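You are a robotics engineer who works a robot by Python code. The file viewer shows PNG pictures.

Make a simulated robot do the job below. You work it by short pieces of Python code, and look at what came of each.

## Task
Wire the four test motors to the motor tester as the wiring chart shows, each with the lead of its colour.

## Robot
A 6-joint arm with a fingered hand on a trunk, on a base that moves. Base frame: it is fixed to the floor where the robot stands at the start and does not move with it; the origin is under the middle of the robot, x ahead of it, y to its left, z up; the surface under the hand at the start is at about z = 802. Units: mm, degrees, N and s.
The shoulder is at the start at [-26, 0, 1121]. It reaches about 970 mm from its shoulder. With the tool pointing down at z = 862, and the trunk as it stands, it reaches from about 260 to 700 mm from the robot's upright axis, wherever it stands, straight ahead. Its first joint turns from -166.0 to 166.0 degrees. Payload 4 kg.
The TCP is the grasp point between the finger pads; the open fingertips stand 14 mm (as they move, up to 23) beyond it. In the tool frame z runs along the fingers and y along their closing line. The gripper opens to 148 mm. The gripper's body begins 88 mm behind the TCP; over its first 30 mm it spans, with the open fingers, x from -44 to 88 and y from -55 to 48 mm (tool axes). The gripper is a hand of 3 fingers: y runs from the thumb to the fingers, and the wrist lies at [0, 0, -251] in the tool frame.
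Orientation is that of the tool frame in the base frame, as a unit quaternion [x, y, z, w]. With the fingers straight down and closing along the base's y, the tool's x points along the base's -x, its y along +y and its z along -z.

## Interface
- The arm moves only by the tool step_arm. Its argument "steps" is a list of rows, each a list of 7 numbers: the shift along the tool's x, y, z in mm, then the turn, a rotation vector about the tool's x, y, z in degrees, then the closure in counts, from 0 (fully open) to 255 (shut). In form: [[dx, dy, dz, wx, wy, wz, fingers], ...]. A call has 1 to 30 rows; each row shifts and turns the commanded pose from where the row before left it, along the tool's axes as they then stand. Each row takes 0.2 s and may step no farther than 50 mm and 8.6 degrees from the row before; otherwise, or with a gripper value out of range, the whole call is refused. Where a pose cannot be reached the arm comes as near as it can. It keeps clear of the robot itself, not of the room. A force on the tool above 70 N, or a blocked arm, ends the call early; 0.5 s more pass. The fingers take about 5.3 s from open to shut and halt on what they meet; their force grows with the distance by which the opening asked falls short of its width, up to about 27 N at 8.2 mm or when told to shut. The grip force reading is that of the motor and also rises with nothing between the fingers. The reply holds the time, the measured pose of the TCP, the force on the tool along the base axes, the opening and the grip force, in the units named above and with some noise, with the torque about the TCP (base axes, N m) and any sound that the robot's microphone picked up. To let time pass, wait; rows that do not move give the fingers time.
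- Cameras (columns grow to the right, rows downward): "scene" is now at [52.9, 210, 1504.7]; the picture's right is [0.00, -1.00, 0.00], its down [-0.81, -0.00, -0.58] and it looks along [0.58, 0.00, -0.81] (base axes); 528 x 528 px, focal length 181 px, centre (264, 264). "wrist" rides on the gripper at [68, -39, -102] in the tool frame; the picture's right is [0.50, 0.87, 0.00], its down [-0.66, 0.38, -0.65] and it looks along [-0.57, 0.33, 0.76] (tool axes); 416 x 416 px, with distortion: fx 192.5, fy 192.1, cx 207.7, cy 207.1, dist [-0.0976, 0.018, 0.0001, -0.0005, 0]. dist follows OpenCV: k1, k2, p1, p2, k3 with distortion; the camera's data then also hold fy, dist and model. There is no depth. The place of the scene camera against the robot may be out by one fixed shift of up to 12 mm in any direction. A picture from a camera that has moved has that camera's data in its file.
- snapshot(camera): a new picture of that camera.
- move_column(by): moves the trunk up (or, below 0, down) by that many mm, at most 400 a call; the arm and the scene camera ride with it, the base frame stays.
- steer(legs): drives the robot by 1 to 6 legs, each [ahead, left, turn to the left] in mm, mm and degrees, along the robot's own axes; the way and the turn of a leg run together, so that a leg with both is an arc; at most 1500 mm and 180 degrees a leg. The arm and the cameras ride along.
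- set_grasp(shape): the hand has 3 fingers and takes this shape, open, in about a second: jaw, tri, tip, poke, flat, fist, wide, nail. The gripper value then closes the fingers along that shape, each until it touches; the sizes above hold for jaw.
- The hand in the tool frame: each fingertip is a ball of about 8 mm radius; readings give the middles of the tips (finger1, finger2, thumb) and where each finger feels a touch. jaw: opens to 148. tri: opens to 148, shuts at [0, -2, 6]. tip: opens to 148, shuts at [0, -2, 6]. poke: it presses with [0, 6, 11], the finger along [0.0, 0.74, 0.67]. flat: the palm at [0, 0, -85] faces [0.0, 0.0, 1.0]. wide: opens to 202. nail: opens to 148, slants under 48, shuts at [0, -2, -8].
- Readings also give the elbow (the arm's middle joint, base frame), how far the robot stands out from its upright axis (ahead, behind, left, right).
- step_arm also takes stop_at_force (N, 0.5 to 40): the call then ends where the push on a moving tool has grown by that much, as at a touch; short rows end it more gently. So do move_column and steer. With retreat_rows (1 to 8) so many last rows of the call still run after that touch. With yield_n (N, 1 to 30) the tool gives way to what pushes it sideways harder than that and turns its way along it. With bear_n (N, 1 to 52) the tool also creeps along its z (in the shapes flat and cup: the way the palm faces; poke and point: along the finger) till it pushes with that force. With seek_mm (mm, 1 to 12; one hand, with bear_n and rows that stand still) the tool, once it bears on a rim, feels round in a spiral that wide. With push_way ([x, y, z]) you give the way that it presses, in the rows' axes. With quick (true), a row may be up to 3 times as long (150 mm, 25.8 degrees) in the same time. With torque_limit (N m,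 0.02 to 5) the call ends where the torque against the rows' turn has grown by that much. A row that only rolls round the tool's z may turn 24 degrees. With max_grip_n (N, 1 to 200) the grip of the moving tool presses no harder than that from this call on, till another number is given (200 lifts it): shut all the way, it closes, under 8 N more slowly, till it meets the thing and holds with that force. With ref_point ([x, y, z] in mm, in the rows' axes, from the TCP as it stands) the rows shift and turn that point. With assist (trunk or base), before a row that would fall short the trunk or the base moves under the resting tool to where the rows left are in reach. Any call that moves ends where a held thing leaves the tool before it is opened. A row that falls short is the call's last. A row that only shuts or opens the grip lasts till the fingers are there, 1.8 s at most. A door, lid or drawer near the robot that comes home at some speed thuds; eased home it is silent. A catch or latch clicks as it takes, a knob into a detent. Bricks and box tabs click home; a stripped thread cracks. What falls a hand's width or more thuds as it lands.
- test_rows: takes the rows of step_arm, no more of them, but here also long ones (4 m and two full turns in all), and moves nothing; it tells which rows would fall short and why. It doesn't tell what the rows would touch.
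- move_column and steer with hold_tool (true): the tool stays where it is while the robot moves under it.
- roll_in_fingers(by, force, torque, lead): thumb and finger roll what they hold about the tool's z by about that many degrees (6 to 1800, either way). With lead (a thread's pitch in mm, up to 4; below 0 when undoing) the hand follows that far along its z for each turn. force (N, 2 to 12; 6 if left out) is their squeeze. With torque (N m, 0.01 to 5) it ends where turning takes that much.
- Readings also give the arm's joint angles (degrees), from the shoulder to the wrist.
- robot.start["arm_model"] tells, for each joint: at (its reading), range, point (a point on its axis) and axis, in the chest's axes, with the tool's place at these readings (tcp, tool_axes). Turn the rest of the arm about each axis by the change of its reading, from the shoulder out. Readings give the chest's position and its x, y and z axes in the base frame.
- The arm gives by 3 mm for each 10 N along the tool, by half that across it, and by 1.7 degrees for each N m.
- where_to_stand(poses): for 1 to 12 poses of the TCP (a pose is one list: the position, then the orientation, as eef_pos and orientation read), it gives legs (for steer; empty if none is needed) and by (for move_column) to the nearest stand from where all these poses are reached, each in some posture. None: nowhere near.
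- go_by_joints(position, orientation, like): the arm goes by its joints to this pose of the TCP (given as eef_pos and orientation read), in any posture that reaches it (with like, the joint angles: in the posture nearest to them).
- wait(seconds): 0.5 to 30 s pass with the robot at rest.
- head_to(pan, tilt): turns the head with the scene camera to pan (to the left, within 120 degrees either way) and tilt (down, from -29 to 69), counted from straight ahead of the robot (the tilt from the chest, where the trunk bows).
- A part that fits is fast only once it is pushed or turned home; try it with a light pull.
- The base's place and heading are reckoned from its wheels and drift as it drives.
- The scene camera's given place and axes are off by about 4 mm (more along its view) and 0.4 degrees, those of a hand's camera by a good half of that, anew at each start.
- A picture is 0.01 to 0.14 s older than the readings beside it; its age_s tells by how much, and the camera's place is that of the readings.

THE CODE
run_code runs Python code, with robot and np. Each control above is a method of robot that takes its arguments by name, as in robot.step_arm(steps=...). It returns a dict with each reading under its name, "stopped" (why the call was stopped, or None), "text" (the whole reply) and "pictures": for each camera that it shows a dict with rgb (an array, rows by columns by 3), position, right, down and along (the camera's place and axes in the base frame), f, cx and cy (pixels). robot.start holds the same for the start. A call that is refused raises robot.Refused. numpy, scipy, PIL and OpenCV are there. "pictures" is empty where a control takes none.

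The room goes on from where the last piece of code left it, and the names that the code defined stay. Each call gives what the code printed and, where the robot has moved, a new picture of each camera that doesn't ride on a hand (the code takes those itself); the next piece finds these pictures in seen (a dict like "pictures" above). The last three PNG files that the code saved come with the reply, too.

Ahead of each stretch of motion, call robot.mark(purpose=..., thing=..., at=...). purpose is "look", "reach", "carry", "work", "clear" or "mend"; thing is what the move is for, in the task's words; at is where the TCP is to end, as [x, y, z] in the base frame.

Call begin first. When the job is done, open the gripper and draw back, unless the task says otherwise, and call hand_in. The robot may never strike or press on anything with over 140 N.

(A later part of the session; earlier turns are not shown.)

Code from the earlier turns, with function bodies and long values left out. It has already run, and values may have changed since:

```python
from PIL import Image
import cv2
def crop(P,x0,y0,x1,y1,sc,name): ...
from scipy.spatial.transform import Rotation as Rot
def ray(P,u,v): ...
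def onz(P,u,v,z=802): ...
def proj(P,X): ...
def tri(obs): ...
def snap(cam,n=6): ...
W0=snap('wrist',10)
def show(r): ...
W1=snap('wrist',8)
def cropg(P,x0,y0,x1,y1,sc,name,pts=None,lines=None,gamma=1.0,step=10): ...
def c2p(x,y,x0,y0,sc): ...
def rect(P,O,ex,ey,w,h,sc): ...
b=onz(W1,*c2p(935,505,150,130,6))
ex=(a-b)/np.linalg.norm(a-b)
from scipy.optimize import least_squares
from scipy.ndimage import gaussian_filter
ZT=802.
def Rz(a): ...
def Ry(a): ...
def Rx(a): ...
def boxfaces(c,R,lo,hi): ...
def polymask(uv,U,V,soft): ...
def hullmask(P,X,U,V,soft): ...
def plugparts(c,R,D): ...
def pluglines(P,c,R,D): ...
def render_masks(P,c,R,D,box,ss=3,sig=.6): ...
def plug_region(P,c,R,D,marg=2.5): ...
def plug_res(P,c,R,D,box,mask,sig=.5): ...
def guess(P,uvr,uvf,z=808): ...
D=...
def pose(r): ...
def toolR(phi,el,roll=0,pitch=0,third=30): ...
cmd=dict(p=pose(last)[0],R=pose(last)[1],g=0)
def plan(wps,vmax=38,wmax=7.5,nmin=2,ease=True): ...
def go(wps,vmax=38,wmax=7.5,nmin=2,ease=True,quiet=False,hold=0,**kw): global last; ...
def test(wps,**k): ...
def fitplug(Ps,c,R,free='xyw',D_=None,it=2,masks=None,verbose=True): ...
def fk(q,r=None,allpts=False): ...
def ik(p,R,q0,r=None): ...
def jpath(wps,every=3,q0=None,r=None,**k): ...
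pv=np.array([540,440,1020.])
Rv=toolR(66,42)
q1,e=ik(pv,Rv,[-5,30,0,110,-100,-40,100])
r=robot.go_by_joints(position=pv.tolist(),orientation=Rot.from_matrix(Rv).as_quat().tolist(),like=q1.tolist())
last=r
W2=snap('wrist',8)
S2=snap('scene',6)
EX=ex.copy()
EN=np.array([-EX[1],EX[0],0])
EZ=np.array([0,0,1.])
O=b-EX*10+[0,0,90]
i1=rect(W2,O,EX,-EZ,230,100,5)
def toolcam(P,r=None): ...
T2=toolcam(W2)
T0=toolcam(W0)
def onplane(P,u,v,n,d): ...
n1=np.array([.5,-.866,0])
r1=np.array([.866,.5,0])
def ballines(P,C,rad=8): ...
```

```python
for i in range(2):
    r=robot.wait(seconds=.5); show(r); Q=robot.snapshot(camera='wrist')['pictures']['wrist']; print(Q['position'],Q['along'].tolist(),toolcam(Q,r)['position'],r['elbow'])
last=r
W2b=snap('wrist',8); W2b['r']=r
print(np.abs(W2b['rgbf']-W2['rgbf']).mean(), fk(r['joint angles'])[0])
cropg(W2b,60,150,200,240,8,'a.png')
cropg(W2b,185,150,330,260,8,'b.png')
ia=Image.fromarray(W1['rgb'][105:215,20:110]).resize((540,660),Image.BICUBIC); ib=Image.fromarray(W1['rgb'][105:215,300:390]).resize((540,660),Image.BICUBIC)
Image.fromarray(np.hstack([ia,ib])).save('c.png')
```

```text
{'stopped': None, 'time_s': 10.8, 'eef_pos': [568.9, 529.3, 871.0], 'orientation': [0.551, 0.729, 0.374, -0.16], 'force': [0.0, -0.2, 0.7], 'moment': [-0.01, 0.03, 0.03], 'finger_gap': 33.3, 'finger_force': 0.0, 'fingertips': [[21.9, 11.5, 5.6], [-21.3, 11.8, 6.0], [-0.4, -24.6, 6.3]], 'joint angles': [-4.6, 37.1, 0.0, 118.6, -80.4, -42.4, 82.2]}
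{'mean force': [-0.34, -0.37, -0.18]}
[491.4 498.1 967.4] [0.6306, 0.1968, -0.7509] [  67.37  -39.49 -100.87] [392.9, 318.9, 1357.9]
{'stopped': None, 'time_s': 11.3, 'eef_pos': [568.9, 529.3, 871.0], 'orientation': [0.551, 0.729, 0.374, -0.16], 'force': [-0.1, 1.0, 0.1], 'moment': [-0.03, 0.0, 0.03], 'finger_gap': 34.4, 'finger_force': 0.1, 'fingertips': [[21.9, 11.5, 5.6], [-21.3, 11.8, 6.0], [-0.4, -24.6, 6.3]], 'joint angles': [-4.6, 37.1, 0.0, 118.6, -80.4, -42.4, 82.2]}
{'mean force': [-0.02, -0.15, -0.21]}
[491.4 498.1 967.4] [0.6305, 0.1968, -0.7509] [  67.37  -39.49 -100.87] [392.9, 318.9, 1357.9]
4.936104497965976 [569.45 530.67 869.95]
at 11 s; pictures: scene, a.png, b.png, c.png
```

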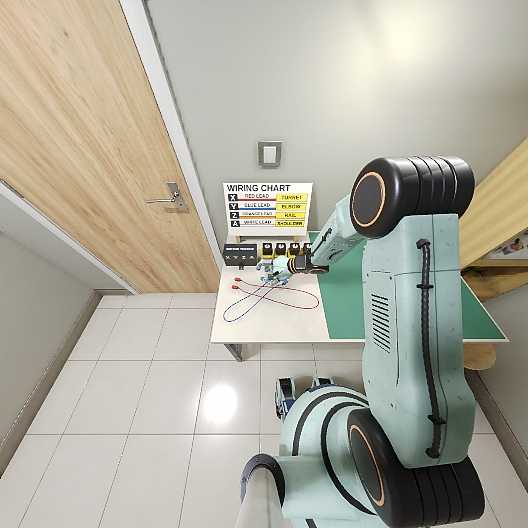

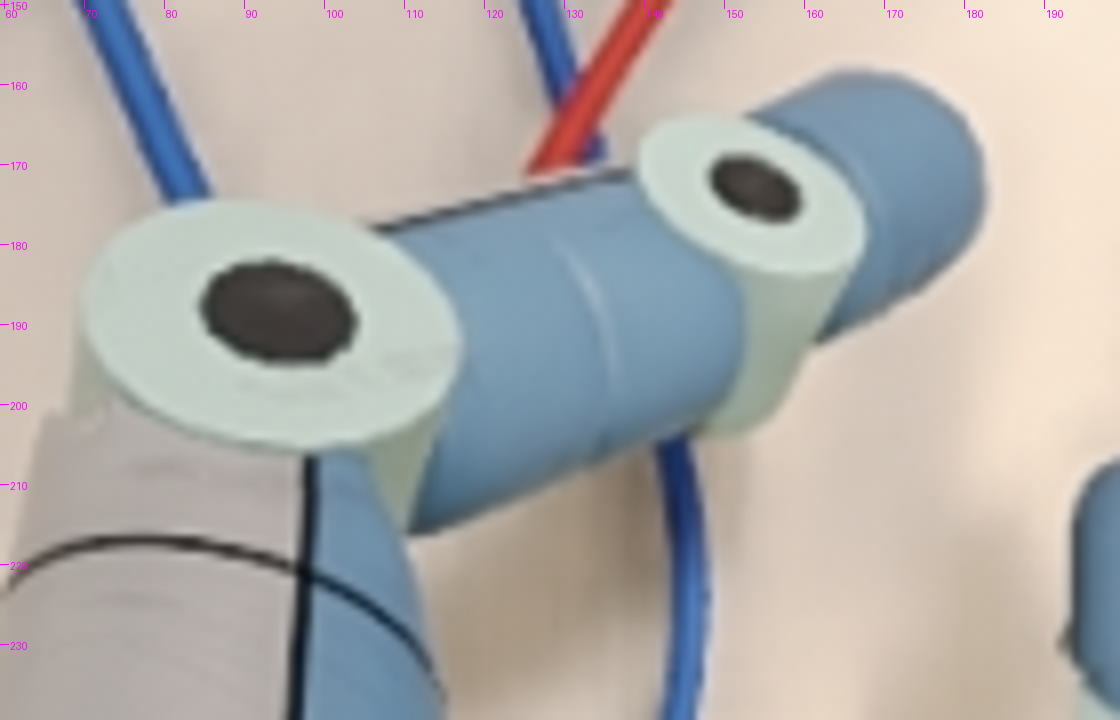

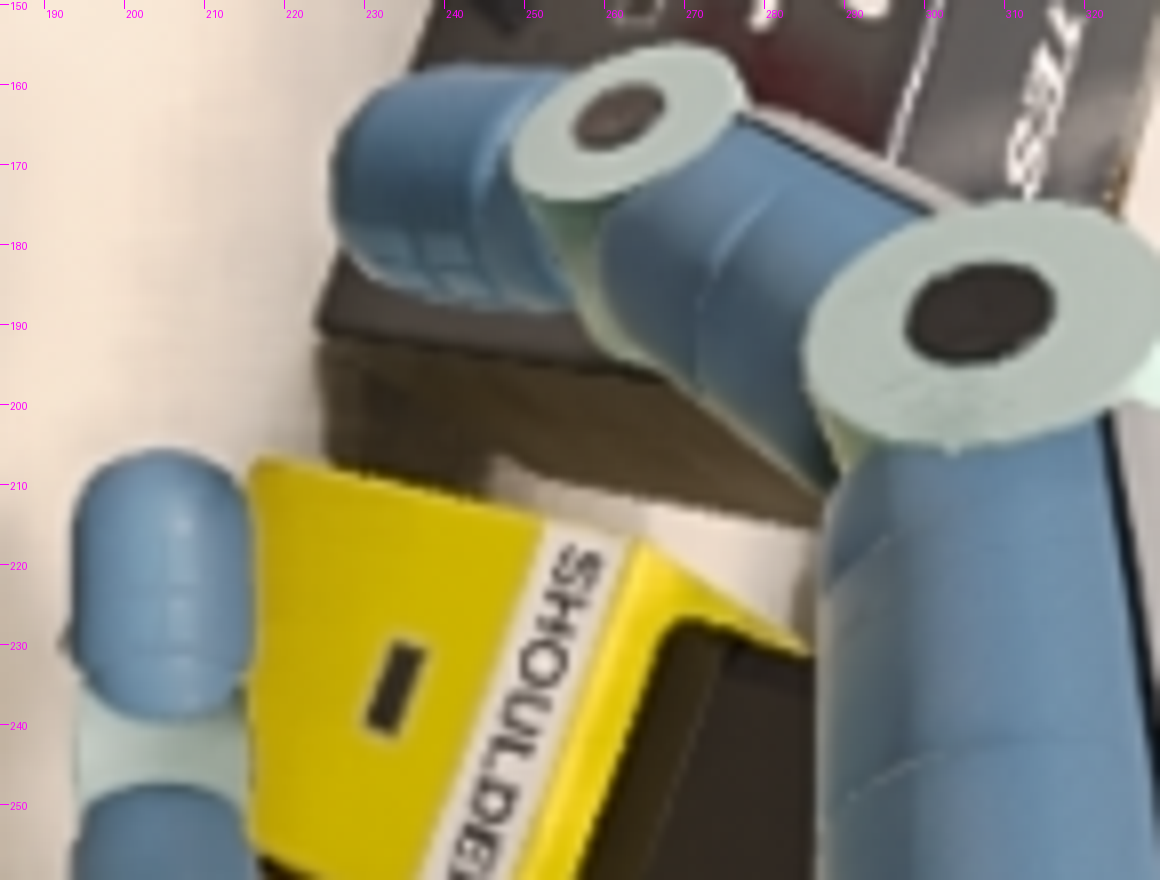

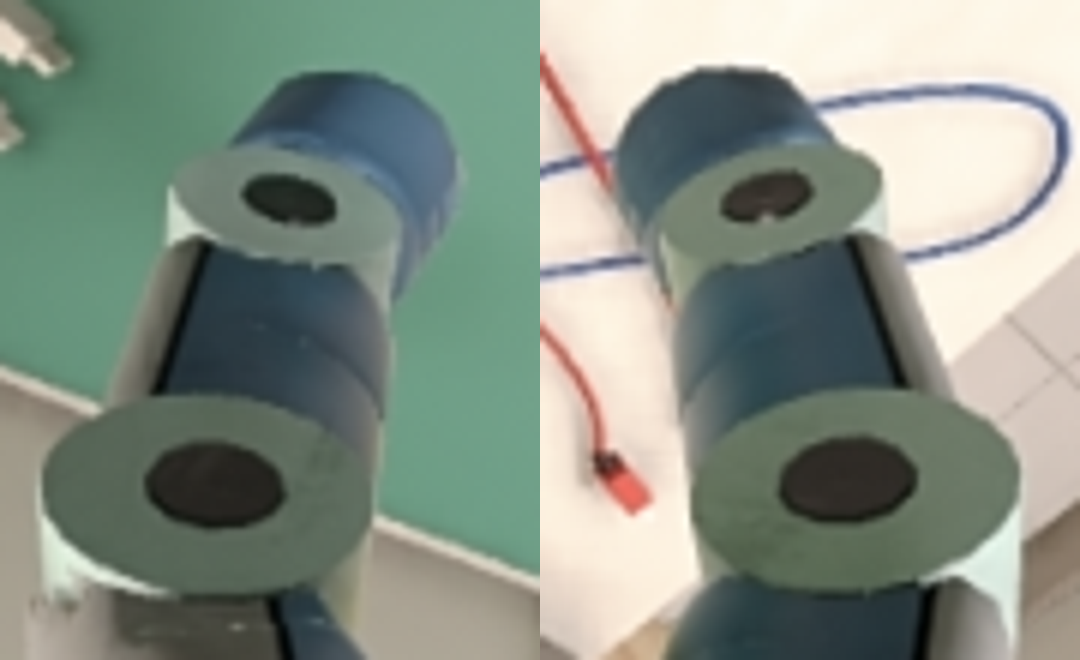

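```python
TC=toolcam(W2b); TC0=toolcam(W0)
Rc=Rot.from_matrix([np.c_[T['right'],T['down'],T['along']] for T in (TC,TC0)]).mean().as_matrix()
def mkcam(pos,Rm,P=W2b):
    Q=dict(P); Q['position']=np.array(pos); Q['right'],Q['down'],Q['along']=Rm.T; return Q
tipsC=np.array(W2b['r']['fingertips']); tipsO=np.array(robot.start['fingertips'])
A_=lambda x,y:c2p(x,y,60,150,8); B_=lambda x,y:c2p(x,y,185,150,8); C_=lambda x,y:c2p(x,y,20,105,6); D_=lambda x,y:c2p(x-540,y,300,105,6)
outl=[(tipsC[2],[A_(862,68),A_(920,82),A_(968,125),A_(986,185),A_(972,245)]),
(tipsC[0],[B_(450,65),B_(385,85),B_(343,130),B_(330,185),B_(348,250)]),
(tipsC[1],[B_(73,530),B_(100,475),B_(163,449),B_(228,475),B_(256,530)]),
(tipsO[2],[C_(290,80),C_(345,70),C_(410,97),C_(455,150),C_(463,195)]),
(tipsO[0],[D_(778,78),D_(725,66),D_(665,90),D_(622,140),D_(614,185)])]
def f(p):
    Q=mkcam(p[:3],Rot.from_rotvec(p[3:6],degrees=True).as_matrix()@Rc); res=[]
    for c,pts in outl:
        for u,v in pts:
            d=ray(Q,u,v); res.append(np.linalg.norm(np.cross(c-Q['position'],d))-p[6])
    return np.r_[np.array(res)/.5,p[3:6]/.3,(p[:3]-[68,-39.3,-102])/2.5]
s=least_squares(f,[68,-39,-102,0,0,0,8.]); print(s.x,s.fun)
Q=mkcam(s.x[:3],Rot.from_rotvec(s.x[3:6],degrees=True).as_matrix()@Rc)
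for th,f1 in (([A_(279,313),A_(756,189)],[B_(980,313),B_(620,117)]),([C_(215,484),C_(290,199)],[D_(848,479),D_(767,196)])):
    for (a_,b_,h) in zip(th,f1,(10,9)):
        X=onplane(Q,*a_,np.array([1.,0,0]),h); Y=onplane(Q,*b_,n1,h); print('thumb r,z',-X[1],X[2],' f1',Y@r1,Y[2])
for pts,h in (([A_(83,300),A_(463,350),A_(250,200),A_(320,447)],9.5),([A_(638,165),A_(867,225),A_(700,113),A_(800,273)],8.5)):
    X=np.array([onplane(Q,*p,np.array([1.,0,0]),h) for p in pts]); print(np.linalg.norm(X-X.mean(0),axis=1))
cropg(Q,130,140,280,260,7,'a.png',lines=ballines(Q,tipsC,s.x[6]))
```

```text
[  66.5   -35.82 -101.25    0.13    0.21    0.26    8.25] [ 3.58  1.38 -0.67 -1.98 -1.67  1.77 -0.16 -1.1  -1.29 -0.01  0.76 -1.24 -2.26 -1.15  1.07  0.16 -0.83 -1.34  0.74  2.55  0.62  0.19 -0.55  0.29
  1.15  0.44  0.7   0.86 -0.6   1.39  0.3 ]
thumb r,z 53.043081884853876 -43.25379185143965  f1 51.555912951023146 -42.73571973119414
thumb r,z 34.84508879901828 -15.607771934779109  f1 40.14904286035501 -11.275352356422232
thumb r,z 64.28492250343965 -48.85647676622318  f1 64.41824380080857 -49.13231346716071
thumb r,z 76.80099657515234 -17.82237179506302  f1 75.7314120706969 -17.655315521584328
[8.31 8.31 8.71 8.05]
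[7.39 7.92 8.03 7.47]
at 11 s; pictures: a.png
```

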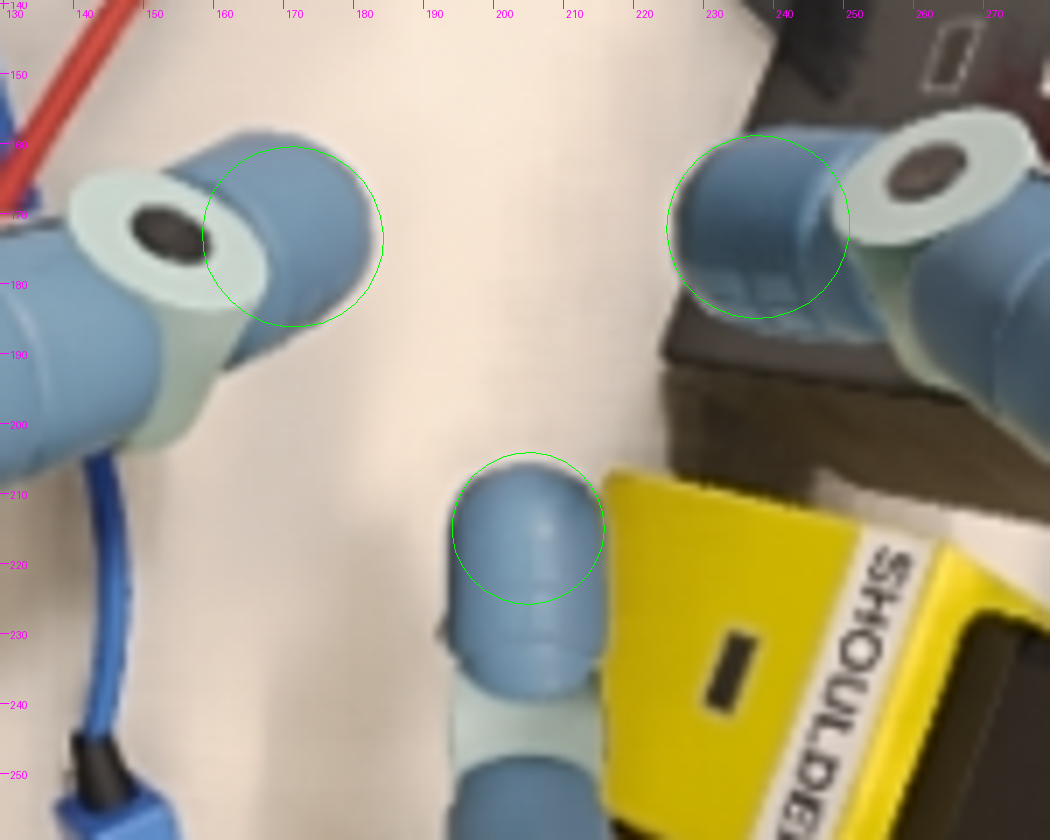

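```python
CAMT=Q['position'].copy(); CAMR=np.c_[Q['right'],Q['down'],Q['along']]
W1['r']=dict(eef_pos=[568.3,328.7,1082.3],orientation=[-0.059,0.998,0,0])
GIV=np.array([68.,-39.3,-101.3])
def camR(P): return Rot.from_matrix(np.c_[P['right'],P['down'],P['along']]).as_matrix()
def fix(P,by='cam'):
    Rt=camR(P)@Rc.T; pt=P['position']-Rt@GIV
    if by=='eef': pt,Rt=pose(P['r'])
    C=mkcam(pt+Rt@CAMT,Rt@CAMR,P); C['pt']=pt; C['Rt']=Rt; C['raw']=P; return C
for by in ('cam','eef'):
    C1,C2=fix(W1,by),fix(W2b,by); print(by,C1['pt'],C2['pt'])
    for n,(c,ph) in dict(r1=([553,642,808.7],85),b2=([592,461,808.7],-43.6)).items():
        c,R=fitplug([C2],np.array(c),Rz(ph),'xyw'); fitplug([C1],c,R,'xyw'); fitplug([C1,C2],c,R,'xyzw')
    print(tri([(C1,*c2p(626,385,150,130,6)),(C2,*B_(397,690))]))
    print(tri([(C1,*c2p(935,505,150,130,6)),(C2,*c2p(652,233,0,0,2.5))]))
    print(tri([(C1,*c2p(700,381,150,130,6)),(C2,*B_(315,335))]))
    print(tri([(C1,*c2p(888,725,150,130,6)),(C2,*c2p(848,292,0,0,2.5))]))
```

```text
cam [ 567.21  328.21 1081.51] [569.04 529.37 870.32]
plug [555.82 642.44 808.7 ] yaw,pitch,roll [84.34  0.    0.  ] rms 16.3
plug [555.98 638.44 808.7 ] yaw,pitch,roll [86.08  0.    0.  ] rms 13.3
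plug [557.   645.21 805.69] yaw,pitch,roll [84.63  0.    0.  ] rms 17.1
plug [594.4  461.76 808.7 ] yaw,pitch,roll [-43.63   0.     0.  ] rms 16.0
plug [594.24 456.95 808.7 ] yaw,pitch,roll [-44.09   0.     0.  ] rms 11.9
plug [598.16 460.3  802.37] yaw,pitch,roll [-43.85   0.     0.  ] rms 18.7
(array([650.35, 522.01, 838.48]), [array([0.23, 0.73]), array([-1.58,  0.49])])
(array([627.33, 716.15, 798.89]), [array([0.49, 0.33]), array([-0.77,  1.01])])
(array([644.87, 569.22, 801.35]), [array([0.04, 0.11]), array([-0.24,  0.08])])
(array([691.13, 717.47, 884.1 ]), [array([0.37, 0.2 ]), array([-0.59,  0.71])])
eef [ 568.3  328.7 1082.3] [568.9 529.3 871. ]
plug [556.13 642.98 808.7 ] yaw,pitch,roll [84.27  0.    0.  ] rms 16.1
plug [557.79 638.53 808.7 ] yaw,pitch,roll [86.01  0.    0.  ] rms 13.4
plug [557.86 646.97 804.44] yaw,pitch,roll [84.64  0.    0.  ] rms 17.8
plug [594.44 461.5  808.7 ] yaw,pitch,roll [-43.76   0.     0.  ] rms 14.9
plug [595.93 457.15 808.7 ] yaw,pitch,roll [-44.11   0.     0.  ] rms 11.9
plug [597.94 460.09 802.83] yaw,pitch,roll [-44.05   0.     0.  ] rms 15.0
(array([652.23, 522.33, 837.76]), [array([0.17, 0.56]), array([-1.2 ,  0.37])])
(array([630.15, 719.85, 796.  ]), [array([0.6, 0.4]), array([-0.92,  1.22])])
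(array([647.17, 570.28, 799.6 ]), [array([-0.  , -0.01]), array([ 0.03, -0.01])])
(array([693.3 , 718.88, 883.64]), [array([0.49, 0.26]), array([-0.78,  0.94])])
at 11 s; pictures: none, as the robot has not moved
```

```python
ZT=799.5; EL=34
def look(n=6):
    P=snap('wrist',n); P['r']=last; return fix(P)
def tipsat(r_): return np.array([[r_*.866,r_*.5,6],[-r_*.866,r_*.5,6],[0,-r_,6]])
c=np.array([557,645,ZT+6.75]); ph=84.5; Rg=toolR(ph,EL)
tgt=c+Rz(ph)@[-4,-2,6.75+8+12]
go([(tgt-Rg@tipsat(21)[1],Rg,209)],vmax=22,hold=2)
C3=look()
c3,R3=fitplug([C3],c,Rz(ph),'xyw')
cropg(C3,0,0,416,416,2.5,'a.png',step=20)
cropg(C3,150,120,270,250,8,'b.png',lines=pluglines(C3,c,Rz(ph),D))
print(C3['pt']-pose(last)[0],Rot.from_matrix(C3['Rt']@pose(last)[1].T).as_rotvec(degrees=True))
```

```text
{'stopped': None, 'time_s': 12.9, 'eef_pos': [541.7, 644.2, 845.9], 'orientation': [0.478, 0.743, 0.417, -0.214], 'force': [-0.9, 0.4, -0.1], 'moment': [0.03, 0.0, 0.0], 'finger_gap': 27.7, 'finger_force': 0.0, 'fingertips': [[19.7, 11.1, 6.1], [-19.1, 11.7, 6.0], [-0.2, -22.4, 6.4]], 'joint angles': [-15.4, 46.4, 0.0, 111.4, -72.5, -48.3, 76.0]}
{'mean force': [0.05, 0.49, 0.41], "joints allow a turn about the tool's z of": [90.0, -240.0]}
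err [1.11 0.74 0.84] [-0.11 -0.05 -0.04]
plug [557.24 643.77 806.25] yaw,pitch,roll [85.3  0.   0. ] rms 26.5
[-0.24 -0.79 -2.63] [ 0.06 -0.1   0.09]
at 13 s; pictures: scene, a.png, b.png
```

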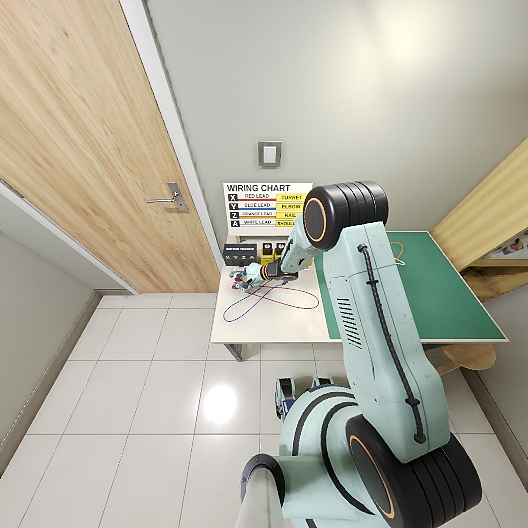

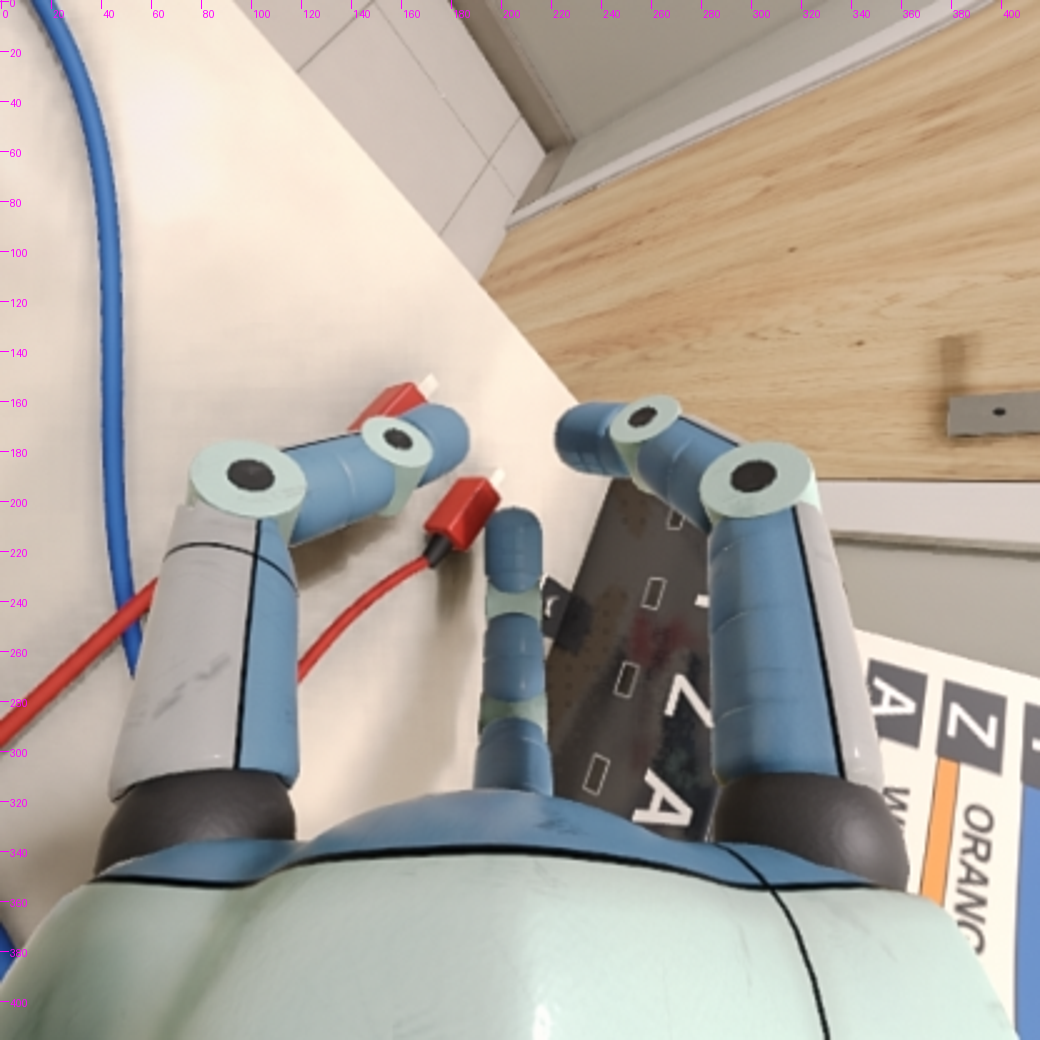

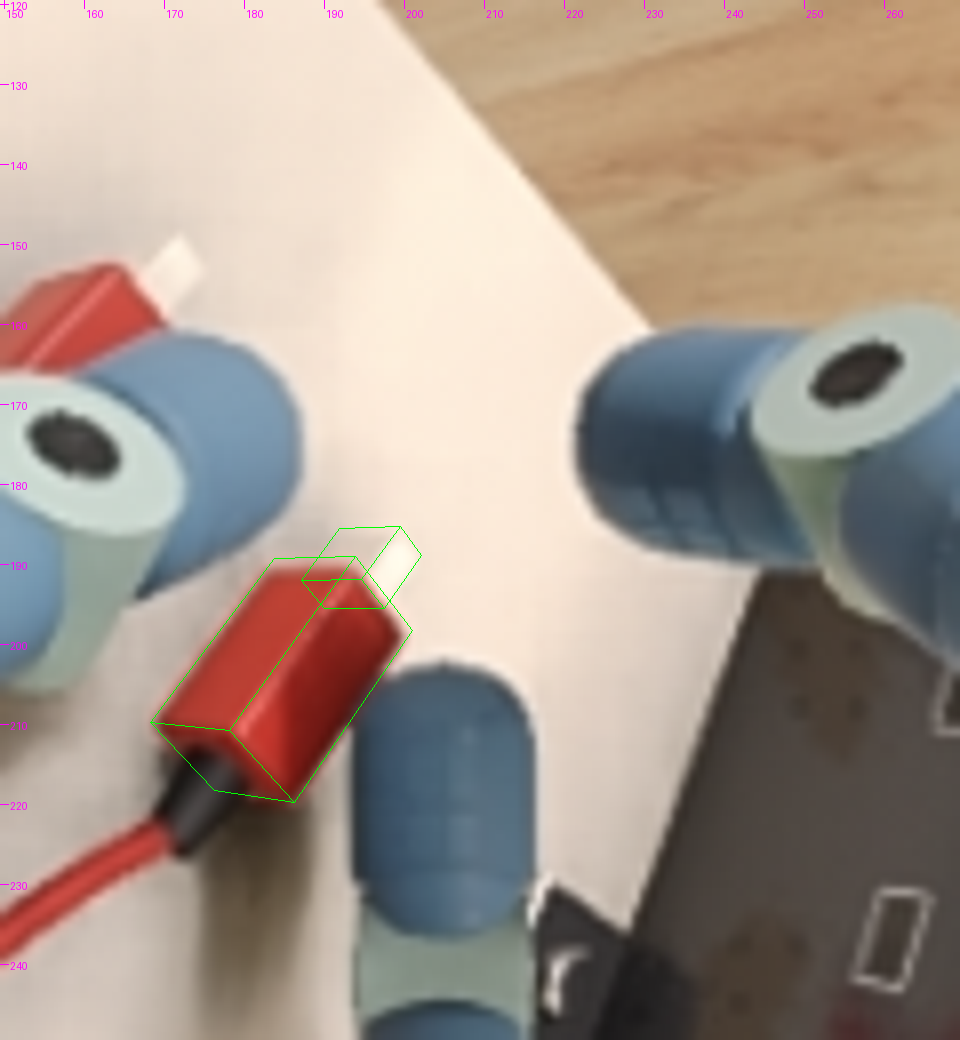

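```python
SD=np.array([12.0,6.4,0.9])
def sockquad(c,w,h): return np.array([c+EX*a*w/2+EZ*b_*h/2 for a,b_ in((-1,-1),(1,-1),(1,1),(-1,1))])
def sock_res(P,c,sd,box,mask,ss=4,sig=.45):
    x0,y0,x1,y1=box
    U,V=np.meshgrid(x0-.5+(np.arange((x1-x0)*ss)+.5)/ss,y0-.5+(np.arange((y1-y0)*ss)+.5)/ss)
    mi=polymask(proj(P,sockquad(c,sd[0],sd[1])),U,V,1/ss); mo=polymask(proj(P,sockquad(c,sd[0]+2*sd[2],sd[1]+2*sd[2])),U,V,1/ss)
    M=[gaussian_filter(m,sig*ss,mode='nearest').reshape(y1-y0,ss,x1-x0,ss).mean((1,3)) for m in (mi,mo-mi,1-mo)]
    U,V=np.meshgrid(np.linspace(-1,1,x1-x0),np.linspace(-1,1,y1-y0))
    A=np.stack([m[mask] for m in M+[U,V]],1); I=P['rgbf'][y0:y1,x0:x1][mask]@np.array([.3,.59,.11])
    co=np.linalg.lstsq(A,I,rcond=None)[0]; return A@co-I
def sock_region(P,c,marg=2.5,excl=None):
    uv=proj(P,sockquad(c,SD[0]+2*SD[2]+2*marg,SD[1]+2*SD[2]+2*marg))
    box=(int(uv[:,0].min()-2),int(uv[:,1].min()-2),int(uv[:,0].max()+3),int(uv[:,1].max()+3))
    U,V=np.meshgrid(np.arange(box[0],box[2])*1.,np.arange(box[1],box[3])*1.)
    m=polymask(uv,U,V,1)>.5
    if excl is not None: m&=~excl[box[1]:box[3],box[0]:box[2]]
    return box,m
def fitsock(P,c,uv=None,size=False,excl=None,verbose=True,search=0):
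    c=np.array(c,float)
    if uv is not None: c=onplane(P,*uv,EN,c@EN)
    if search:
        rg=sock_region(P,c,search+1,excl); best=min((np.sum(sock_res(P,c+EX*a+EZ*b_,SD,*rg)**2),a,b_) for a in np.arange(-search,search+.1,.75) for b_ in np.arange(-search,search+.1,.75)); c=c+EX*best[1]+EZ*best[2]
    sd=SD.copy()
    for it in range(2):
        rg=sock_region(P,c,excl=excl)
        ap=lambda q:(c+EX*q[0]+EZ*q[1],sd+([q[2],q[3],0] if size else 0))
        s=least_squares(lambda q:sock_res(P,*ap(q-10),*rg),np.zeros(4 if size else 2)+10,diff_step=.005,loss='soft_l1',f_scale=10); c,sd=ap(s.x-10)
    if verbose: print('sock',c,'n,x %.2f %.2f'%(c@EN,c@EX),sd if size else '','rms %.1f'%np.sqrt(np.mean(s.fun**2)))
    return c
def socklines(P,c): q=sockquad(c,SD[0]+SD[2],SD[1]+SD[2]); return [proj(P,np.vstack([q,q[:1]]))]
C1,C2=fix(W1),fix(W2b)
c0=np.array([640,620,838.])
o2={n:fitsock(C2,c0,c2p(*xy,0,0,2.5),True) for n,xy in dict(X=(710,242),Y=(688,304),Z=(665,371),SH=(586,590)).items()}
o3={n:fitsock(C3,c0,c2p(*xy,0,0,2.5),True) for n,xy in dict(Y=(653,593),Z=(626,680),A=(596,776)).items()}
for by in('cam','eef'):
    A2,A3=fix(W2b,by),fix(C3['raw'],by)
    for n in 'YZ':
        X,e=tri([(A2,*proj(C2,o2[n])[0]),(A3,*proj(C3,o3[n])[0])]); print(by,n,X,X@EN,X@EX,e)
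    cc,RR=fitplug([A2,A3],c3,R3,'xyzw')
    regs=[plug_region(P,cc,RR,D) for P in (A2,A3)]
    p0=np.r_[D[:6],cc,0]
    f=lambda p:np.concatenate([plug_res(P,p[6:9],Rz(p[9])@RR,np.r_[p[:6],D[6:]],*rg) for P,rg in zip((A2,A3),regs)])
    s=least_squares(lambda q:f(p0+q-10),np.zeros(10)+10,diff_step=.005,loss='soft_l1',f_scale=15); print(p0+s.x-10)
cropg(C3,210,190,300,330,7,'a.png',lines=sum([socklines(C3,c) for c in o3.values()],[]))
```

```text
sock [630.18 699.9  838.76] n,x 710.86 -617.78 [11.46  5.47  0.9 ] rms 4.2
sock [634.6  663.95 838.71] n,x 710.86 -581.56 [11.22  5.47  0.9 ] rms 4.4
sock [639.03 627.88 838.59] n,x 710.86 -545.22 [11.49  5.58  0.9 ] rms 4.5
sock [651.87 523.41 838.39] n,x 710.86 -439.96 [11.66  5.4   0.9 ] rms 3.0
sock [634.79 662.36 838.54] n,x 710.86 -579.96 [11.53  5.64  0.9 ] rms 6.0
sock [639.2  626.5  838.45] n,x 710.86 -543.83 [11.31  5.45  0.9 ] rms 6.5
sock [643.61 590.66 838.56] n,x 710.86 -507.72 [11.48  5.31  0.9 ] rms 4.7
cam Y [632.48 661.41 840.25] 708.4507805336983 -579.2970139033289 [array([-0.32,  0.07]), array([ 0.37, -0.03])]
cam Z [637.12 626.12 839.94] 708.7541889042767 -543.7121628936651 [array([-0.29,  0.04]), array([ 0.33, -0.01])]
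plug [556.   642.83 808.12] yaw,pitch,roll [84.72  0.    0.  ] rms 23.7
[ 22.78  10.78  13.57 738.92  22.91  15.4  556.2  643.39 807.59   0.32]
eef Y [633.26 662.01 841.36] 709.3048008941154 -579.8015791414302 [array([ 0.57, -0.12]), array([-0.65,  0.05])]
eef Z [637.78 626.53 841.13] 709.4601699528409 -544.0317502612672 [array([ 0.63, -0.09]), array([-0.73,  0.02])]
plug [556.46 643.64 809.58] yaw,pitch,roll [84.2  0.   0. ] rms 25.4
[ 23.02  11.17  12.11   8.81  14.    19.71 555.83 642.29 810.38   0.17]
at 13 s; pictures: a.png
```

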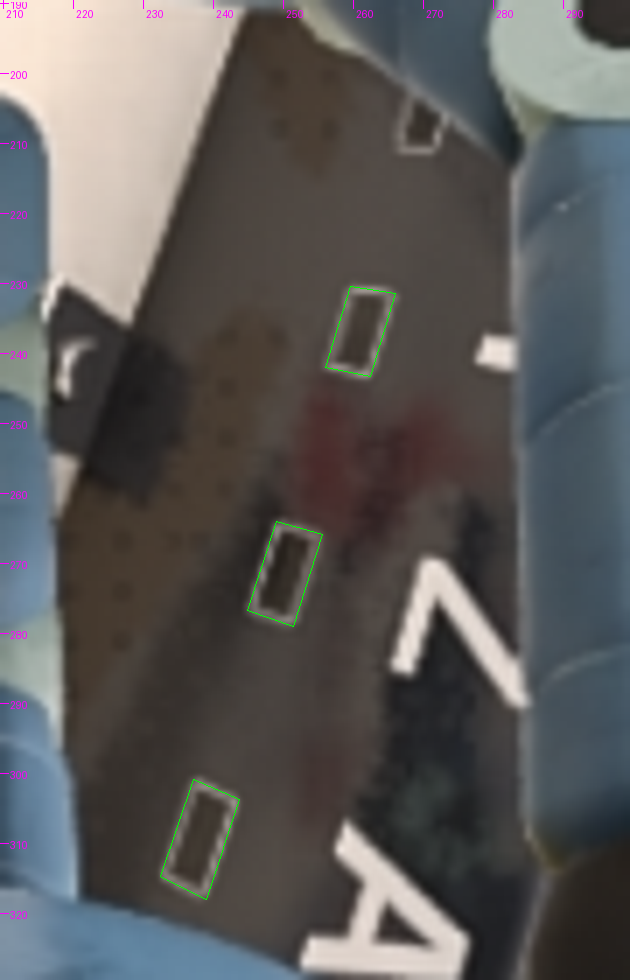

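```python
SD=np.array([11.4,5.45,.9]); D=np.array([23.2,10.9,13.5,8,4.5,9.9,9.2,3.1]); ZT=800.3
def show(r):
    print({k:r[k] for k in ['stopped','time_s','eef_pos','force','moment','finger_gap','finger_force','fingertips'] if k in r})
    ex_=[k for k in r if k not in robot.start and not k.startswith('joints allow')]
    if ex_: print({k:r[k] for k in ex_})
c3,R3=fitplug([C3],np.array([556.6,643.3,ZT+6.75]),Rz(84.6),'xy')
f2=C3['pt']+C3['Rt']@np.array(last['fingertips'][1]); print(f2,R3.T@(f2-c3))
d=c3+R3@[-3.5,-1.5,14.75]-f2; print(d)
p0=cmd['p']+d
robot.mark(purpose='reach',thing='red lead',at=p0.tolist())
go([(p0+[0,0,3.5],Rg,209)],vmax=4)
for i in range(1):
    r=go([(p0+[0,0,-3],Rg,209)],vmax=.7,ease=False,stop_at_force=2)
print(r['text'])
C4=look(); print(C4['pt'],C4['pt']+C4['Rt']@np.array(last['fingertips'][1]))
cropg(C4,150,130,270,250,8,'b.png',lines=pluglines(C4,c3,R3,D))
```

```text
plug [556.65 643.59 807.05] yaw,pitch,roll [84.6  0.   0. ] rms 25.8
[560.99 640.53 831.1 ] [-2.64 -4.6  24.05]
[-3.17 -0.56 -9.3 ]
{'stopped': None, 'time_s': 13.6, 'eef_pos': [537.3, 643.4, 839.2], 'force': [0.0, 0.3, -0.4], 'moment': [-0.02, 0.01, -0.02], 'finger_gap': 27.7, 'finger_force': 0.1, 'fingertips': [[19.7, 11.1, 6.1], [-19.1, 11.7, 6.0], [-0.2, -22.4, 6.4]]}
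err [-0.12  0.5  -0.06] [-0.11 -0.05 -0.04]
{'stopped': "stopped in row 8: the force on the tool changed by as much as was asked; the commanded pose now lies on the row's line, as far along as the tool got", 'time_s': 15.6, 'eef_pos': [537.0, 643.4, 836.7], 'force': [0.2, -0.3, 1.4], 'moment': [0.01, 0.05, 0.0], 'finger_gap': 26.8, 'finger_force': 0.0, 'fingertips': [[19.7, 11.1, 6.1], [-19.1, 11.7, 6.0], [0.0, -21.2, 6.0]]}
{'touch': [None, None, [-4.9, -22.8, 14.5]], 'stopped in row 8': "the force on the tool changed by as much as was asked; the commanded pose now lies on the row's line, as far along as the tool got"}
err [-0.42  0.5   3.94] [-0.11 -0.05 -0.04]
time_s: 15.6
eef_pos: [537.0, 643.4, 836.7]
orientation: [0.478, 0.743, 0.417, -0.214]
force: [0.2, -0.3, 1.4]
moment: [0.01, 0.05, 0.0]
finger_gap: 26.8
finger_force: 0.0
shape: jaw
fingertips: [[19.7, 11.1, 6.1], [-19.1, 11.7, 6.0], [0.0, -21.2, 6.0]]
touch: [-, -, [-4.9, -22.8, 14.5]]
joint angles: [-15.5, 47.4, 0.0, 111.7, -71.4, -48.7, 74.4]
elbow: [413.6, 382.5, 1306.2]
joints allow a turn about the tool's z of: [90.0, -240.0]
trunk travel left (down, up): [-271.0, 46.0]
robot x, y, heading: [130.7, 267.2, 7.0]
stands out: [496.0, 281.0, 353.0, 260.0]
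chest position: [77.8, 261.2, 1124.0]
chest axes: [[0.9837, 0.1173, -0.1366], [-0.1184, 0.993, 0.0001], [0.1357, 0.0161, 0.9906]]
head pan, tilt: [0.0, 54.5]
stopped in row 8: the force on the tool changed by as much as was asked; the commanded pose now lies on the row's line, as far along as the tool got
[536.82 642.26 835.71] [556.32 639.34 823.49]
at 16 s; pictures: scene, b.png
```

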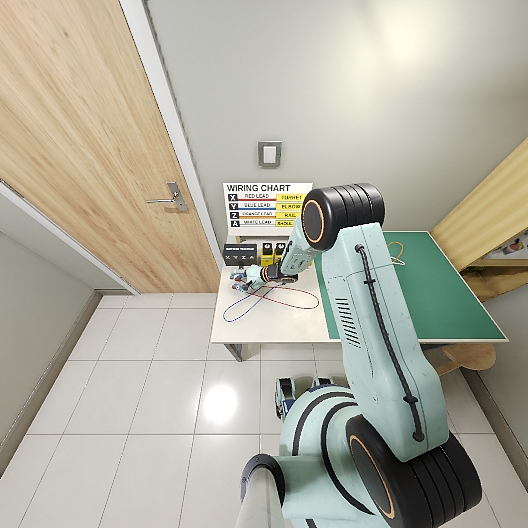

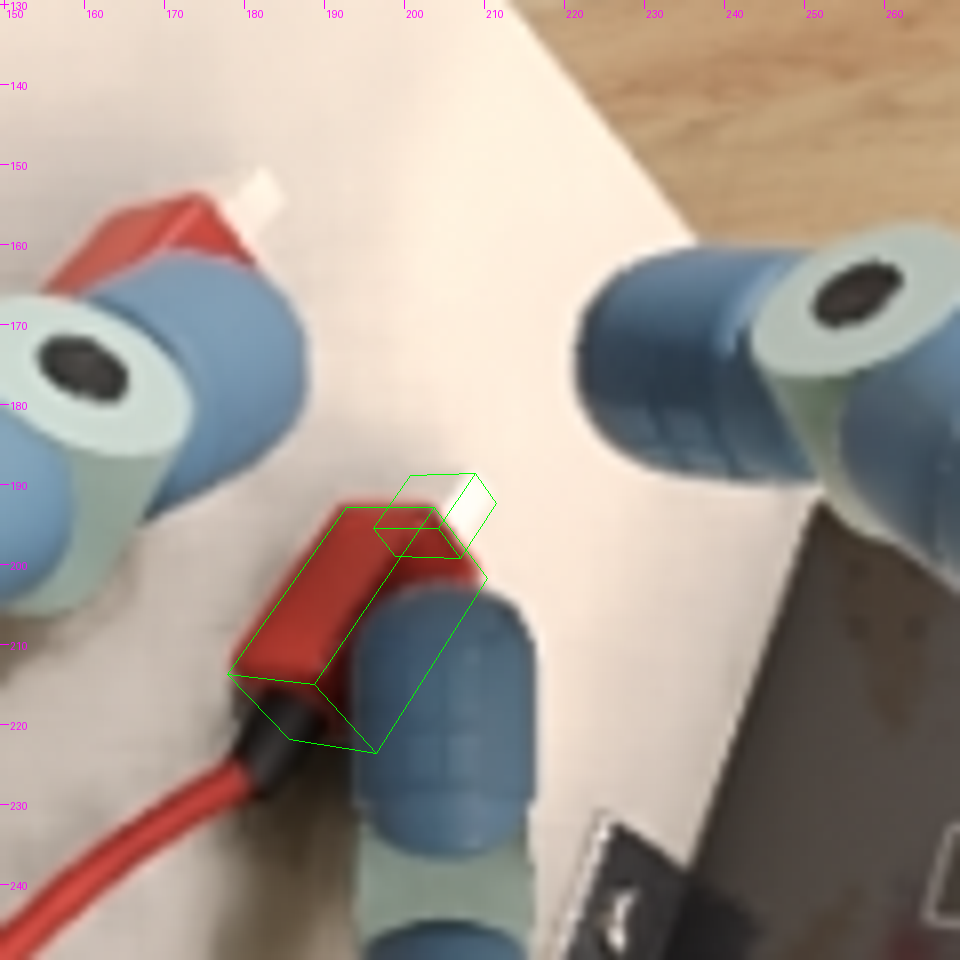

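```python
lat=-R3[:,1]
robot.mark(purpose='work',thing='red lead',at=(cmd['p']+lat*19-EZ*1.2).tolist())
r=go([(cmd['p']-EZ*1.2,Rg,209)],nmin=1)
pr0=cmd['p'].copy()
def strip(Ps,box,sc,name,lines=None):
    ims=[]
    for i,P in enumerate(Ps):
        cropg(P,*box,sc,'/tmp/t.bmp',lines=None if lines is None else lines[i]); ims.append(np.array(Image.open('/tmp/t.bmp')))
    Image.fromarray(np.hstack(ims)).save(name)
Ca=look(3)
if r.get('touch') and r['touch'][1] is not None:
    r=go([(pr0+lat*9,Rg,209)],vmax=2,ease=False)
Cb=look(3)
strip([Ca,Cb],(130,130,240,260),5,'a.png')
```

```text
{'stopped': None, 'time_s': 16.0, 'eef_pos': [536.8, 643.3, 836.5], 'force': [-0.1, -0.6, 2.3], 'moment': [0.04, 0.06, -0.03], 'finger_gap': 26.5, 'finger_force': 0.1, 'fingertips': [[19.7, 11.1, 6.1], [-19.1, 11.7, 6.0], [0.0, -21.2, 6.0]]}
{'touch': [None, None, [-5.1, -22.8, 14.8]]}
err [-0.2 -0.1  1. ] [-0.11 -0.05 -0.04]
at 16 s; pictures: scene, a.png
```

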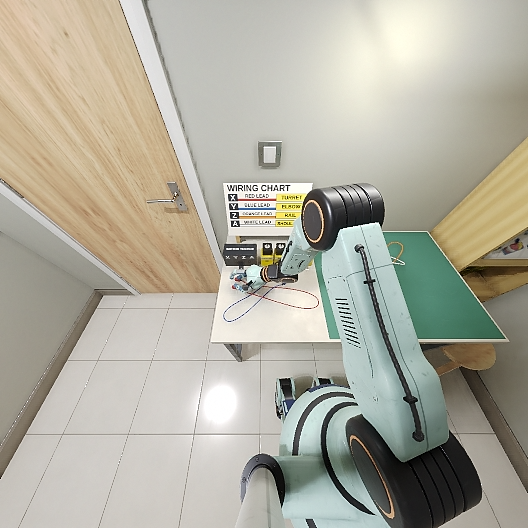

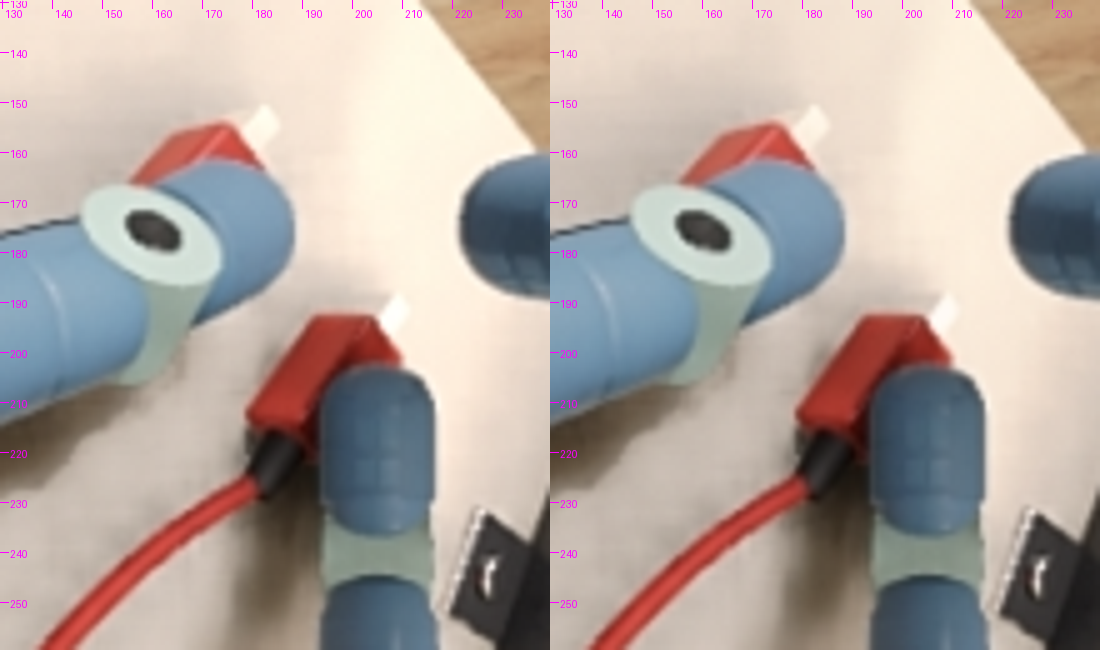

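```python
tp=np.array([-5,-22.8,14.6]); Rg2=toolR(ph,EL,2.5)
r=go([(cmd['p']+Rg@tp-Rg2@tp,Rg2,209)],nmin=2)
pr0=cmd['p'].copy()
Ca=look(3)
if r.get('touch') and r['touch'][1] is not None:
    r=go([(pr0+lat*9,Rg2,209)],vmax=2,ease=False)
Cb=look(3)
strip([Ca,Cb],(130,130,240,260),5,'a.png')
```

```text
{'stopped': None, 'time_s': 16.6, 'eef_pos': [539.1, 643.2, 835.8], 'force': [0.0, 0.4, 3.8], 'moment': [0.03, -0.02, 0.0], 'finger_gap': 28.3, 'finger_force': 0.2, 'fingertips': [[19.7, 11.1, 6.1], [-16.4, 11.3, 5.3], [0.3, -21.9, 5.6]]}
{'touch': [None, [-25.4, 9.8, 10.6], [-5.1, -23.4, 14.9]]}
err [ 1.2  -0.11  1.07] [ 0.07 -0.09  0.09]
{'stopped': None, 'time_s': 18.1, 'eef_pos': [547.9, 641.6, 835.8], 'force': [-0.5, 1.0, 4.4], 'moment': [-0.01, 0.04, 0.0], 'finger_gap': 26.7, 'finger_force': 0.0, 'fingertips': [[19.7, 11.1, 6.1], [-17.1, 10.0, 6.0], [0.3, -21.9, 5.6]]}
{'touch': [None, [-18.9, 6.5, 14.4], [-4.7, -28.8, 10.2]]}
err [ 1.04 -0.87  1.07] [ 0.07 -0.09  0.09]
at 18 s; pictures: scene, a.png
```

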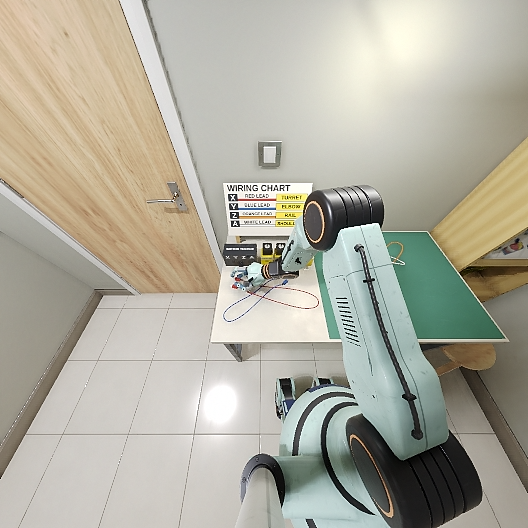

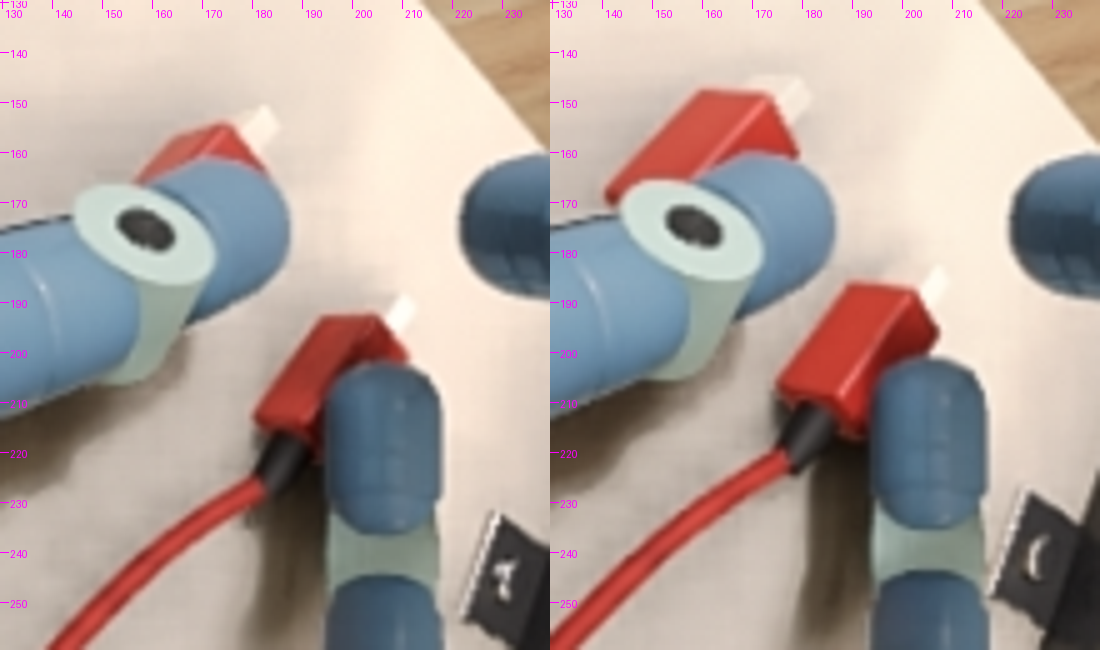

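```python
def fingermask(P,grow=1):
    a=P['rgbf']; m=(a[...,2]>a[...,0]+4)|((a[...,1]>a[...,0]+3)&(a[...,2]>a[...,0]-6))
    return cv2.dilate(m.astype(np.uint8),np.ones((2*grow+1,)*2,np.uint8))>0
fitplug([Cb],c3+lat*5+EZ*2,R3@Rx(35),'xywr',masks=[fingermask(Cb)])
r=go([(pr0+lat*14-EZ*.3,Rg2,209),(pr0+lat*21-EZ*2,Rg2,209)],vmax=2,ease=False)
Cc=look(4)
c5,R5=fitplug([Cc],c3+lat*12.2-EZ*1.3,R3@Rx(88),'xywr',masks=[fingermask(Cc)])
strip([Cc,Cc],(110,110,240,260),4.5,'a.png',lines=[[],pluglines(Cc,c5,R5,D)])
cropg(Cc,0,0,416,416,2.5,'b.png',step=20)
```

```text
plug [561.42 644.25 809.05] yaw,pitch,roll [93.27  0.   50.93] rms 31.0
{'stopped': None, 'time_s': 19.8, 'eef_pos': [559.1, 641.8, 831.8], 'force': [0.2, -0.9, 0.0], 'moment': [0.03, 0.0, 0.0], 'finger_gap': 26.7, 'finger_force': 0.1, 'fingertips': [[19.7, 11.1, 6.1], [-19.5, 10.9, 6.3], [0.3, -21.9, 5.6]]}
err [ 0.29  0.46 -0.93] [-0.01 -0.13 -0.04]
plug [562.74 639.5  805.75] yaw,pitch,roll [ 88.17   0.   101.49] rms 36.4
at 20 s; pictures: scene, a.png, b.png
```

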